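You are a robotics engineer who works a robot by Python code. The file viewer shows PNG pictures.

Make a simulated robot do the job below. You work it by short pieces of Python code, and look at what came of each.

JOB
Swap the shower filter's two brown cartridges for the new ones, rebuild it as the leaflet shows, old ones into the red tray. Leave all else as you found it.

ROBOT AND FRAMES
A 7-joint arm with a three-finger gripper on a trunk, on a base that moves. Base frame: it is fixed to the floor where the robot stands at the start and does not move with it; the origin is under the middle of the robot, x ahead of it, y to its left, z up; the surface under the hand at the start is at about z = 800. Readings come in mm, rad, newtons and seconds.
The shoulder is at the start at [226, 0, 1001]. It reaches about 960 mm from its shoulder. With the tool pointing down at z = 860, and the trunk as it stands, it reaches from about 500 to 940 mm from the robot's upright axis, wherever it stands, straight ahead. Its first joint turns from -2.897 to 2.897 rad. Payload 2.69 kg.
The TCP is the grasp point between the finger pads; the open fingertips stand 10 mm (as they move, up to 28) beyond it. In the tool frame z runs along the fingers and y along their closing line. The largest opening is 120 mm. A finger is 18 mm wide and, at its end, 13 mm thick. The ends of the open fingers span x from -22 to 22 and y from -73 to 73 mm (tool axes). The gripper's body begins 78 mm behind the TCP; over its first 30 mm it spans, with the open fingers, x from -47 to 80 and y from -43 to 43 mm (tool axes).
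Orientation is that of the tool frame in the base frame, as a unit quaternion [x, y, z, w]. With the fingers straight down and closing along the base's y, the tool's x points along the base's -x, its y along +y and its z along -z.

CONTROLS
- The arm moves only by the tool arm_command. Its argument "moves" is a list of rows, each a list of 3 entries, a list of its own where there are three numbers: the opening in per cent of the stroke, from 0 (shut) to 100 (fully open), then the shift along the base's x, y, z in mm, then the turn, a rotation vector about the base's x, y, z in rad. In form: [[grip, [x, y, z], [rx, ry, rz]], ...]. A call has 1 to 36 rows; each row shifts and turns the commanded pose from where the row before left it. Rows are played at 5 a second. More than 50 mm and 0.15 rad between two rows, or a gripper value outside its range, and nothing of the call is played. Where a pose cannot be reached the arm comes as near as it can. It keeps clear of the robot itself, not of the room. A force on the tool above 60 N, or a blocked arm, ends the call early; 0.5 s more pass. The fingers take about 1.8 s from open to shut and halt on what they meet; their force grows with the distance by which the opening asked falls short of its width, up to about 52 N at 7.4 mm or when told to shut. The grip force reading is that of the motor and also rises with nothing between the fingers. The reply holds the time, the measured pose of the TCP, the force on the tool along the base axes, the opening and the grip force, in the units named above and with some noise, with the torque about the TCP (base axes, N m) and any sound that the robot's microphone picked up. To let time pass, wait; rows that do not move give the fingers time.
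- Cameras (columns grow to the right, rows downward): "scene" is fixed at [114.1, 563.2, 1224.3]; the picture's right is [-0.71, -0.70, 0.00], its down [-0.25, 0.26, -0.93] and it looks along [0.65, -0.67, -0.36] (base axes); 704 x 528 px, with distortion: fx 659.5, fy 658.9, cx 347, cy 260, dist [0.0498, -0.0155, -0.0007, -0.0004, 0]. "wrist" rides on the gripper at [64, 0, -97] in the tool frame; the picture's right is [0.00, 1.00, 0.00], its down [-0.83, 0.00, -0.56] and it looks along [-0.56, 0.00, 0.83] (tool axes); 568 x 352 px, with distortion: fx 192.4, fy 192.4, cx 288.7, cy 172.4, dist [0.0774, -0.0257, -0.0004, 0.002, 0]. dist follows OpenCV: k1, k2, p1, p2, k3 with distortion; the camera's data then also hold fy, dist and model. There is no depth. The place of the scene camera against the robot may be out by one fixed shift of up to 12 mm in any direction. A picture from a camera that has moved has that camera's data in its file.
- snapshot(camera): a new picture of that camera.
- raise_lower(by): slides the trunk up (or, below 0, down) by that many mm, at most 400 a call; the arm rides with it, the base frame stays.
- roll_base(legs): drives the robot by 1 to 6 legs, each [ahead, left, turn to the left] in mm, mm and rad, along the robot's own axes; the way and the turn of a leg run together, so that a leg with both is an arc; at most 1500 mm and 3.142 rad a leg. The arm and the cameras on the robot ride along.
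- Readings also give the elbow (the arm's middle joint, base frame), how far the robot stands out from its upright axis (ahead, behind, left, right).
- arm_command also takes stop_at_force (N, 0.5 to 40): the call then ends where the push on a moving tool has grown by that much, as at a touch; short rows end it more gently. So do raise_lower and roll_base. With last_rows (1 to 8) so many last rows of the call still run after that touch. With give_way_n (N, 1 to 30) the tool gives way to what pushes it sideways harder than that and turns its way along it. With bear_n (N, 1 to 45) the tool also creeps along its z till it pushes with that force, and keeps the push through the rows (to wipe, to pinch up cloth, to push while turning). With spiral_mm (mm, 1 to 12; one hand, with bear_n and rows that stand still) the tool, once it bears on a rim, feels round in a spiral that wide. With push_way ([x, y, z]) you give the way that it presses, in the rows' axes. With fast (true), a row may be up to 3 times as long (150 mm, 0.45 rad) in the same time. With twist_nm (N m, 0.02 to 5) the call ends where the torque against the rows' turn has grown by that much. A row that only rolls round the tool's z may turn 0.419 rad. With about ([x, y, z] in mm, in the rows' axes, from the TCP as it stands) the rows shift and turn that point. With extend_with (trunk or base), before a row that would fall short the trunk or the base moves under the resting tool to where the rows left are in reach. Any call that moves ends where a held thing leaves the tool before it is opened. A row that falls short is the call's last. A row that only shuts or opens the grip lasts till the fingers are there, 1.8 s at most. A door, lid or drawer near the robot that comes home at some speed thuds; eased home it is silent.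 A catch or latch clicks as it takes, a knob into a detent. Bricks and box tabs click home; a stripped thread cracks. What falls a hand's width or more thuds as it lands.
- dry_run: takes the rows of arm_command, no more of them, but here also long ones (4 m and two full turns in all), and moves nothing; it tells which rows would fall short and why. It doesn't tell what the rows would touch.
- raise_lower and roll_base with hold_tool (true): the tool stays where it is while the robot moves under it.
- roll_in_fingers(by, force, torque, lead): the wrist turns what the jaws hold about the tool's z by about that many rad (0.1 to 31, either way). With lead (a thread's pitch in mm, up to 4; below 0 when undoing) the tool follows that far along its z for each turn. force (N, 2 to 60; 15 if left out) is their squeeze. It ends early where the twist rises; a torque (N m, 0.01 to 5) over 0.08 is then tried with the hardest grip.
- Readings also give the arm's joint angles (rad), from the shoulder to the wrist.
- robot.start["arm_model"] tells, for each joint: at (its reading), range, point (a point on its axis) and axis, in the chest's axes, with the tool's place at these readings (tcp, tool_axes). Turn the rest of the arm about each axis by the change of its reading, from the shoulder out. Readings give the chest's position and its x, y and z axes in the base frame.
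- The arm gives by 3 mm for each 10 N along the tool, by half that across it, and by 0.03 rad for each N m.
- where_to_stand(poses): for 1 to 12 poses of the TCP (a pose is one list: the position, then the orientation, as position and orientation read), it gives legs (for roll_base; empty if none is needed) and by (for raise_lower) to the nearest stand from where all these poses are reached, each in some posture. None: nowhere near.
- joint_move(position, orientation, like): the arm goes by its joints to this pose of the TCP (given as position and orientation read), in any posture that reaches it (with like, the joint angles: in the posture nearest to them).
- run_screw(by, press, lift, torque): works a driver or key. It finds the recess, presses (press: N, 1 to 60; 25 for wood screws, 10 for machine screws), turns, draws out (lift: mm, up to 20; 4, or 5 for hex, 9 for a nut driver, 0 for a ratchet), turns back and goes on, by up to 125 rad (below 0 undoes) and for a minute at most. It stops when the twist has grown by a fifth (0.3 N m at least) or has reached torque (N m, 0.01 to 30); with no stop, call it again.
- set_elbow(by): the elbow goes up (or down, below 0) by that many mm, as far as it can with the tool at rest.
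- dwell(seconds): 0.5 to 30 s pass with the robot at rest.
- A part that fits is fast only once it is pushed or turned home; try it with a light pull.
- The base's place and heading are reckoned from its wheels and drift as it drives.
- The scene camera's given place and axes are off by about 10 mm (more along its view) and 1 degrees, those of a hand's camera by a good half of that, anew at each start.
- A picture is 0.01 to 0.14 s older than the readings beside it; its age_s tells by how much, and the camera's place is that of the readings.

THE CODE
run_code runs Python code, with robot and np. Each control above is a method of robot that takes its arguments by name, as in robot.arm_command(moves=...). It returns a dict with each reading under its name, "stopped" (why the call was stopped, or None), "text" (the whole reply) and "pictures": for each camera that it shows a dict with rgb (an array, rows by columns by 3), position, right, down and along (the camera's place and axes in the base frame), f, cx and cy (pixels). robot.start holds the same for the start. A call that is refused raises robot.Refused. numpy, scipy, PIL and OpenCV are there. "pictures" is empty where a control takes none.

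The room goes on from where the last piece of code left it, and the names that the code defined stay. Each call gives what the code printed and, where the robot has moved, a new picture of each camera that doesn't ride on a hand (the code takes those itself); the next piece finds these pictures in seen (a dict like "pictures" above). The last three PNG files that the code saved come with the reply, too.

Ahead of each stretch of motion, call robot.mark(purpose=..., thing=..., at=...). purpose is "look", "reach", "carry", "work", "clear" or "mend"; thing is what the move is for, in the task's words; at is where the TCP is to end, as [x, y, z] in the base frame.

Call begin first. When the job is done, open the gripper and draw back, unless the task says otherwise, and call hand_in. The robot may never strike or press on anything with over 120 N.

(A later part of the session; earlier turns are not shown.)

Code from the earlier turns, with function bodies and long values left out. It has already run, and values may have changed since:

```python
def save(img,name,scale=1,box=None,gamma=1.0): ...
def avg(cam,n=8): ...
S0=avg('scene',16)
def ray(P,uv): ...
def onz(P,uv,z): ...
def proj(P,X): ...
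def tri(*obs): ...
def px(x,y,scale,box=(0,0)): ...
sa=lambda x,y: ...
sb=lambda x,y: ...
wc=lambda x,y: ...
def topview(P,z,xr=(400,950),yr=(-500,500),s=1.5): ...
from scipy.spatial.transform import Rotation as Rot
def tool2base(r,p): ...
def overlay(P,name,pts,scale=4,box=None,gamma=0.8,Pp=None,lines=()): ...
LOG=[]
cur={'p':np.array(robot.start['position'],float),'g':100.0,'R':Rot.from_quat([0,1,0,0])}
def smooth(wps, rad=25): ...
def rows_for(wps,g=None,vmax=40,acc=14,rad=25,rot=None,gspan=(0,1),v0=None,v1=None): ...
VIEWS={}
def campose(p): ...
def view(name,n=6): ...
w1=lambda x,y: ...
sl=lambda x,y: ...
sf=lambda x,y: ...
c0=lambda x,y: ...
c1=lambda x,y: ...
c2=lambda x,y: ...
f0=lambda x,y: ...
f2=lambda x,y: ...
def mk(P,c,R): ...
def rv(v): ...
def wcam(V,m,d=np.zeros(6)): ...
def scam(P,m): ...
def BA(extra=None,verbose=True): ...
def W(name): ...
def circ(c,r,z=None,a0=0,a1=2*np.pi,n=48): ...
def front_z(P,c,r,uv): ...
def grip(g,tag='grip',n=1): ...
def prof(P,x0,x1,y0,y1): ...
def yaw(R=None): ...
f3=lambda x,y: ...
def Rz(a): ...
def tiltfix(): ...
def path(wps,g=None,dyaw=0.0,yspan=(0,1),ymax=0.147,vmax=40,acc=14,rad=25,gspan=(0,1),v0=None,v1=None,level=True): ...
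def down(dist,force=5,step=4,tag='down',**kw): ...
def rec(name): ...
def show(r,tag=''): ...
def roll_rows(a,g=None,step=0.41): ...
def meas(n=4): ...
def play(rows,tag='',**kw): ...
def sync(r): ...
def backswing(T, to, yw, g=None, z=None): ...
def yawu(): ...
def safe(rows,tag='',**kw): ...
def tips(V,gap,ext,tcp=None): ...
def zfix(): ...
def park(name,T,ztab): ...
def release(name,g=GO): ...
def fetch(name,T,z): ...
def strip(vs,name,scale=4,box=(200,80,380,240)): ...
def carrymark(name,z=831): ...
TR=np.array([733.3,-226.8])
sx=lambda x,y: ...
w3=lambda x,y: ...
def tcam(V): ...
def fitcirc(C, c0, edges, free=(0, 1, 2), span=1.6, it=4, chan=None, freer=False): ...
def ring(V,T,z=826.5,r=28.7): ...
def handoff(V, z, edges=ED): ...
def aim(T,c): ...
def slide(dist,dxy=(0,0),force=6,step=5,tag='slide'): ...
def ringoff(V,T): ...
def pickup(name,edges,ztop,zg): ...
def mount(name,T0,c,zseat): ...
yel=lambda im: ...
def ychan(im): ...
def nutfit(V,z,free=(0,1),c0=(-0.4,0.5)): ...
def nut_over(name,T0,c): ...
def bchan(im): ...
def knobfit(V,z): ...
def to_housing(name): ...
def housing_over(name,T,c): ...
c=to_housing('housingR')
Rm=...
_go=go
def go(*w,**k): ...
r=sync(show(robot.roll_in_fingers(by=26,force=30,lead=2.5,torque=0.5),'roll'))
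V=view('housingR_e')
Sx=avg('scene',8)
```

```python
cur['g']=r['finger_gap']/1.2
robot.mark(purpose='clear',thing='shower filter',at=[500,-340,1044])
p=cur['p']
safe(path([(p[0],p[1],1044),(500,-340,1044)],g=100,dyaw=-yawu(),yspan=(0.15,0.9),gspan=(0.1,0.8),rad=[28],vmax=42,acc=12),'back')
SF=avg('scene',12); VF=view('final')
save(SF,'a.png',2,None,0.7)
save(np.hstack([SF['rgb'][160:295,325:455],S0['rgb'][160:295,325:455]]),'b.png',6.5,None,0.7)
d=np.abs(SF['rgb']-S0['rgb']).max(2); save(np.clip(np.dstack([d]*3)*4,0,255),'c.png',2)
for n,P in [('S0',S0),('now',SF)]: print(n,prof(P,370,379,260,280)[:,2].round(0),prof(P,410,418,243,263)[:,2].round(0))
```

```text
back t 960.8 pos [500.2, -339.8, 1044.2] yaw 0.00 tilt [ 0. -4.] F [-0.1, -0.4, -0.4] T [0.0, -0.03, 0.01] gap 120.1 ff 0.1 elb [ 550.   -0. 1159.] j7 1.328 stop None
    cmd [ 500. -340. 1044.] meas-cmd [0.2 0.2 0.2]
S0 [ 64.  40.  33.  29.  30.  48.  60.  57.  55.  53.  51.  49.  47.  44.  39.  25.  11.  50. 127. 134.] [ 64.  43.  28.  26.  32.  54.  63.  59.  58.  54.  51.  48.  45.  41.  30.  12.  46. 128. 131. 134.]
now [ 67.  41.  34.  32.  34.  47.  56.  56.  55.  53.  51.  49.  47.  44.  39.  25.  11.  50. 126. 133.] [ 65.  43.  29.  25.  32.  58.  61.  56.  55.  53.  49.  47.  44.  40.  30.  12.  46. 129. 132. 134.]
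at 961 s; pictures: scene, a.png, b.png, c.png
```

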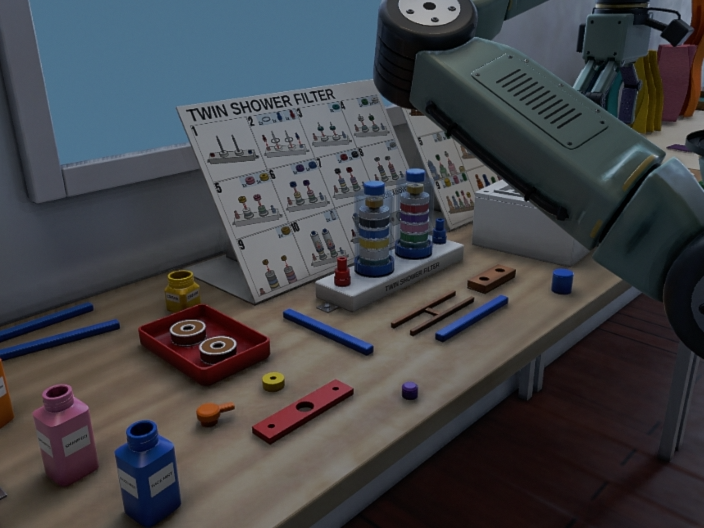

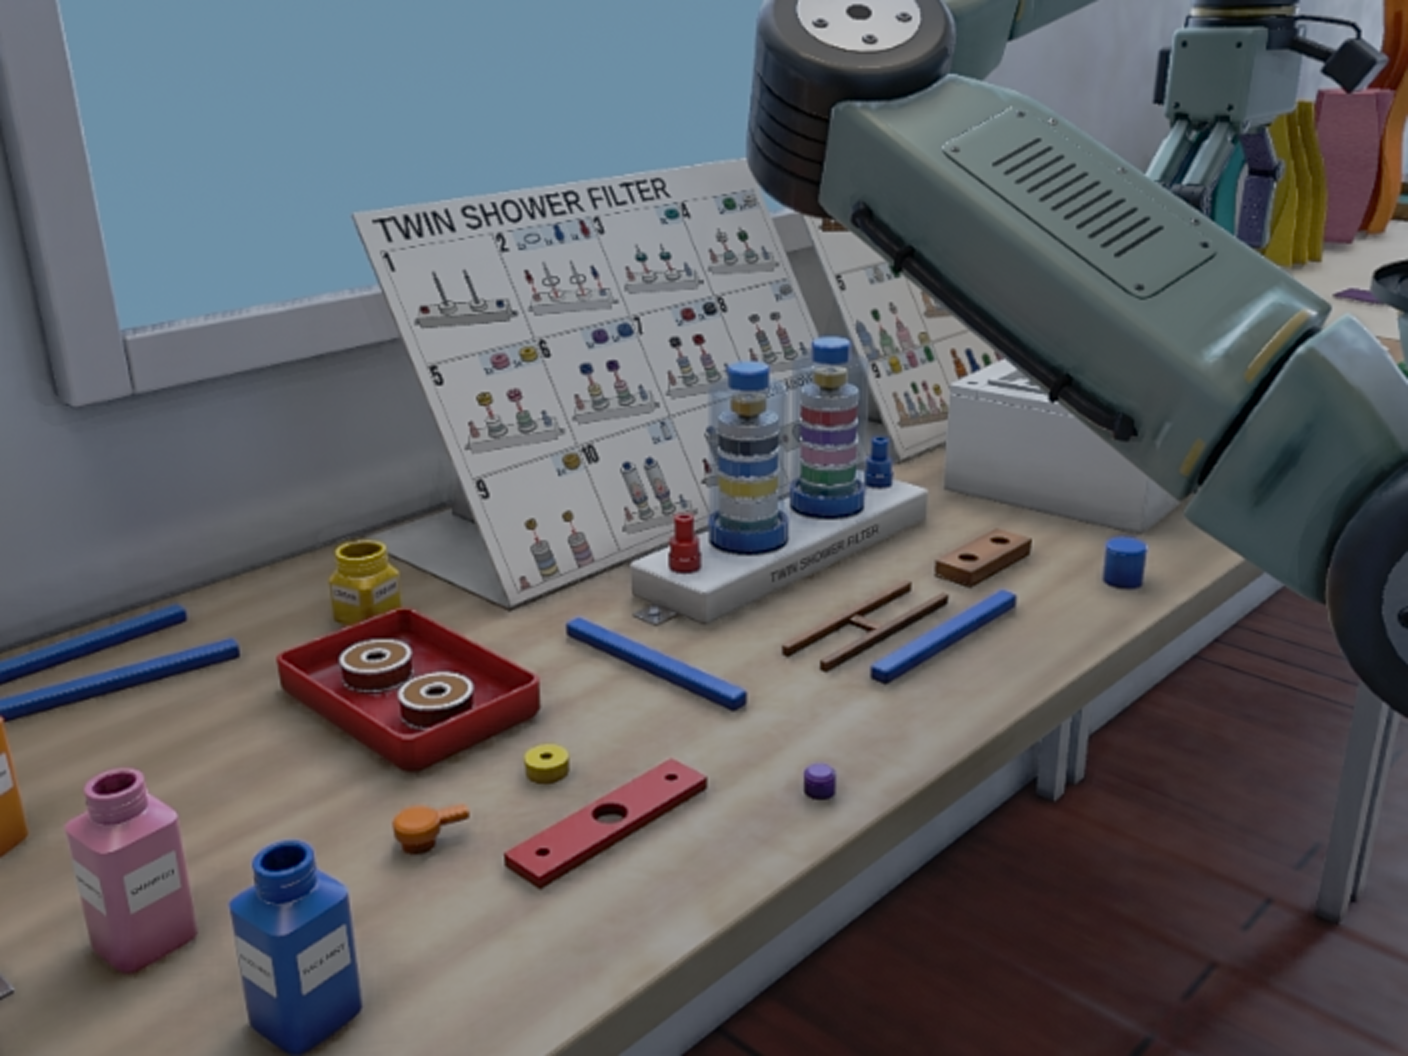

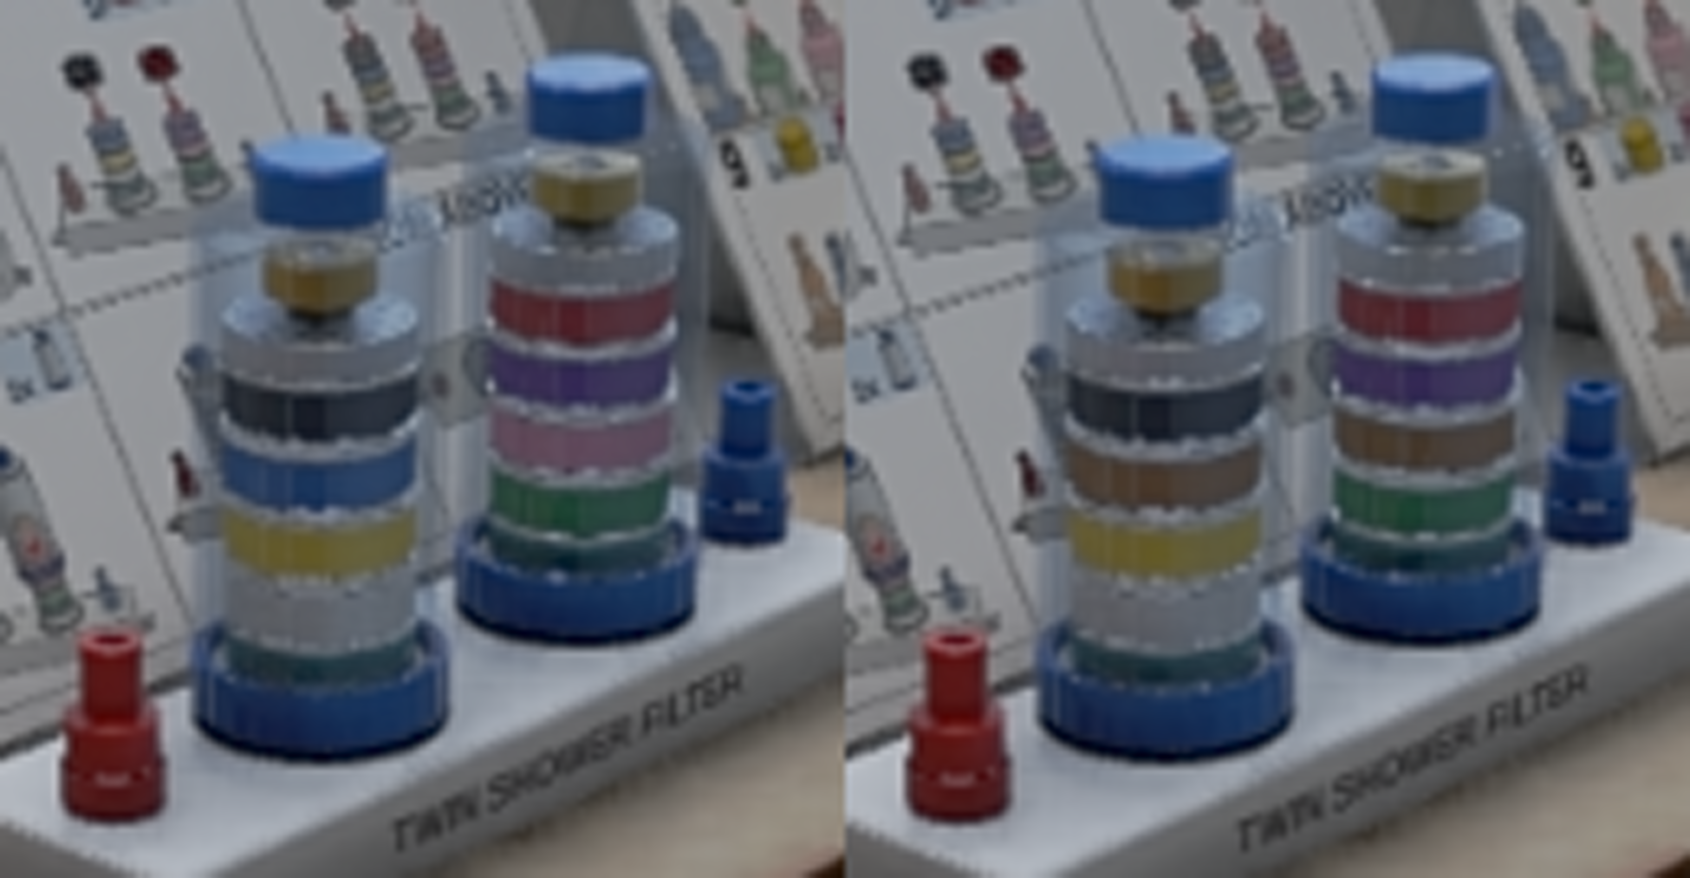

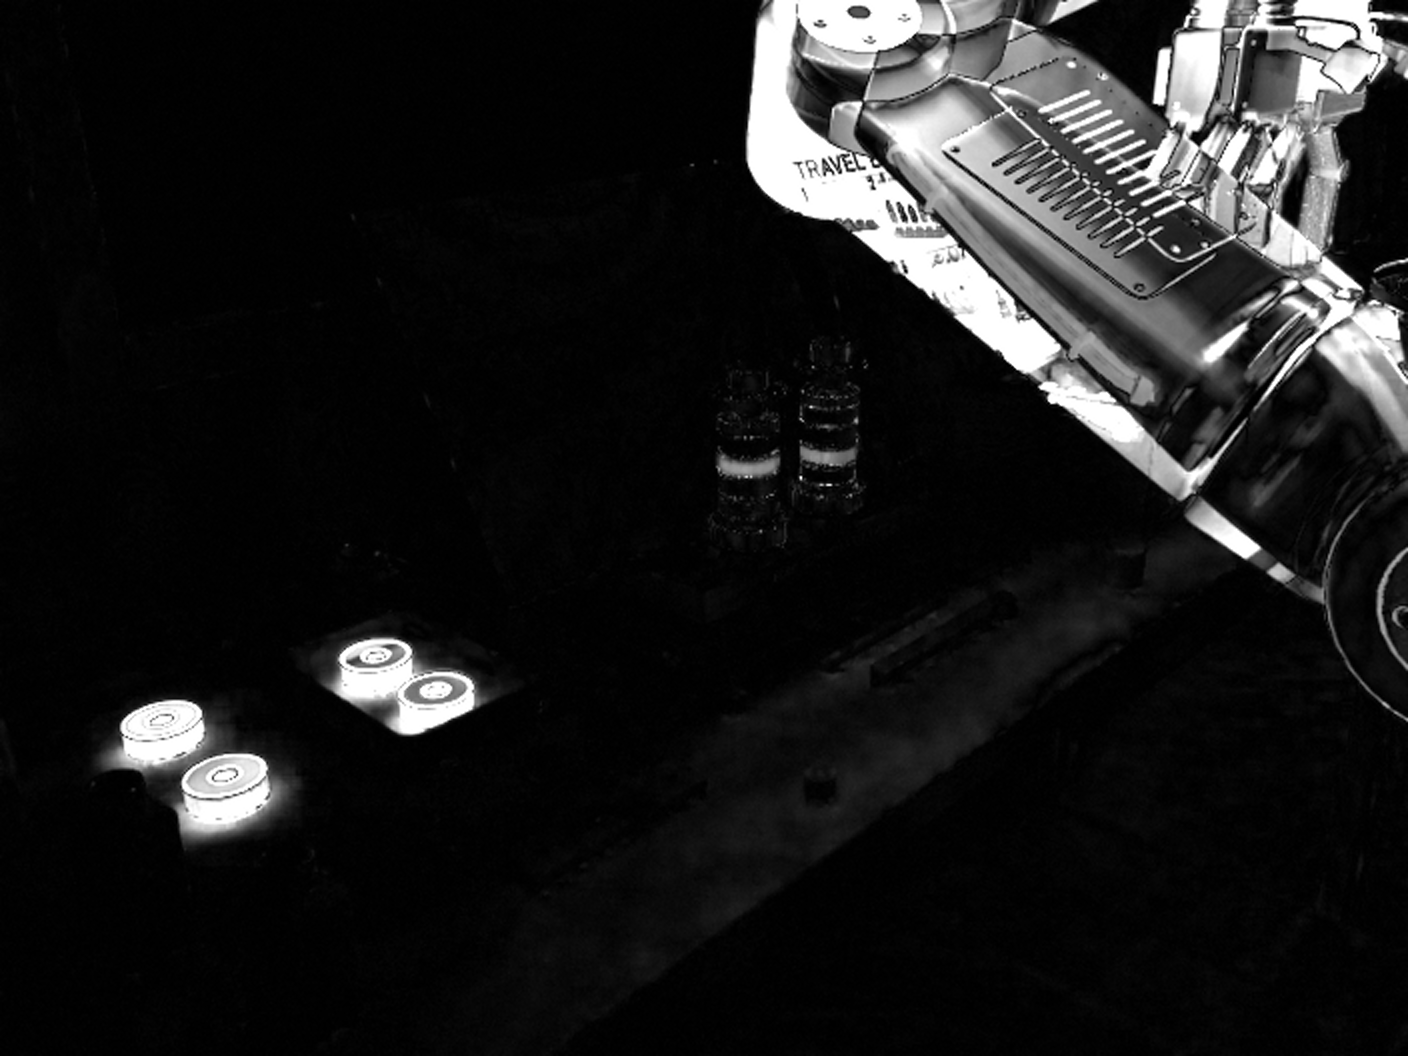

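Request:
hand_in()

```text
Handed in.
```

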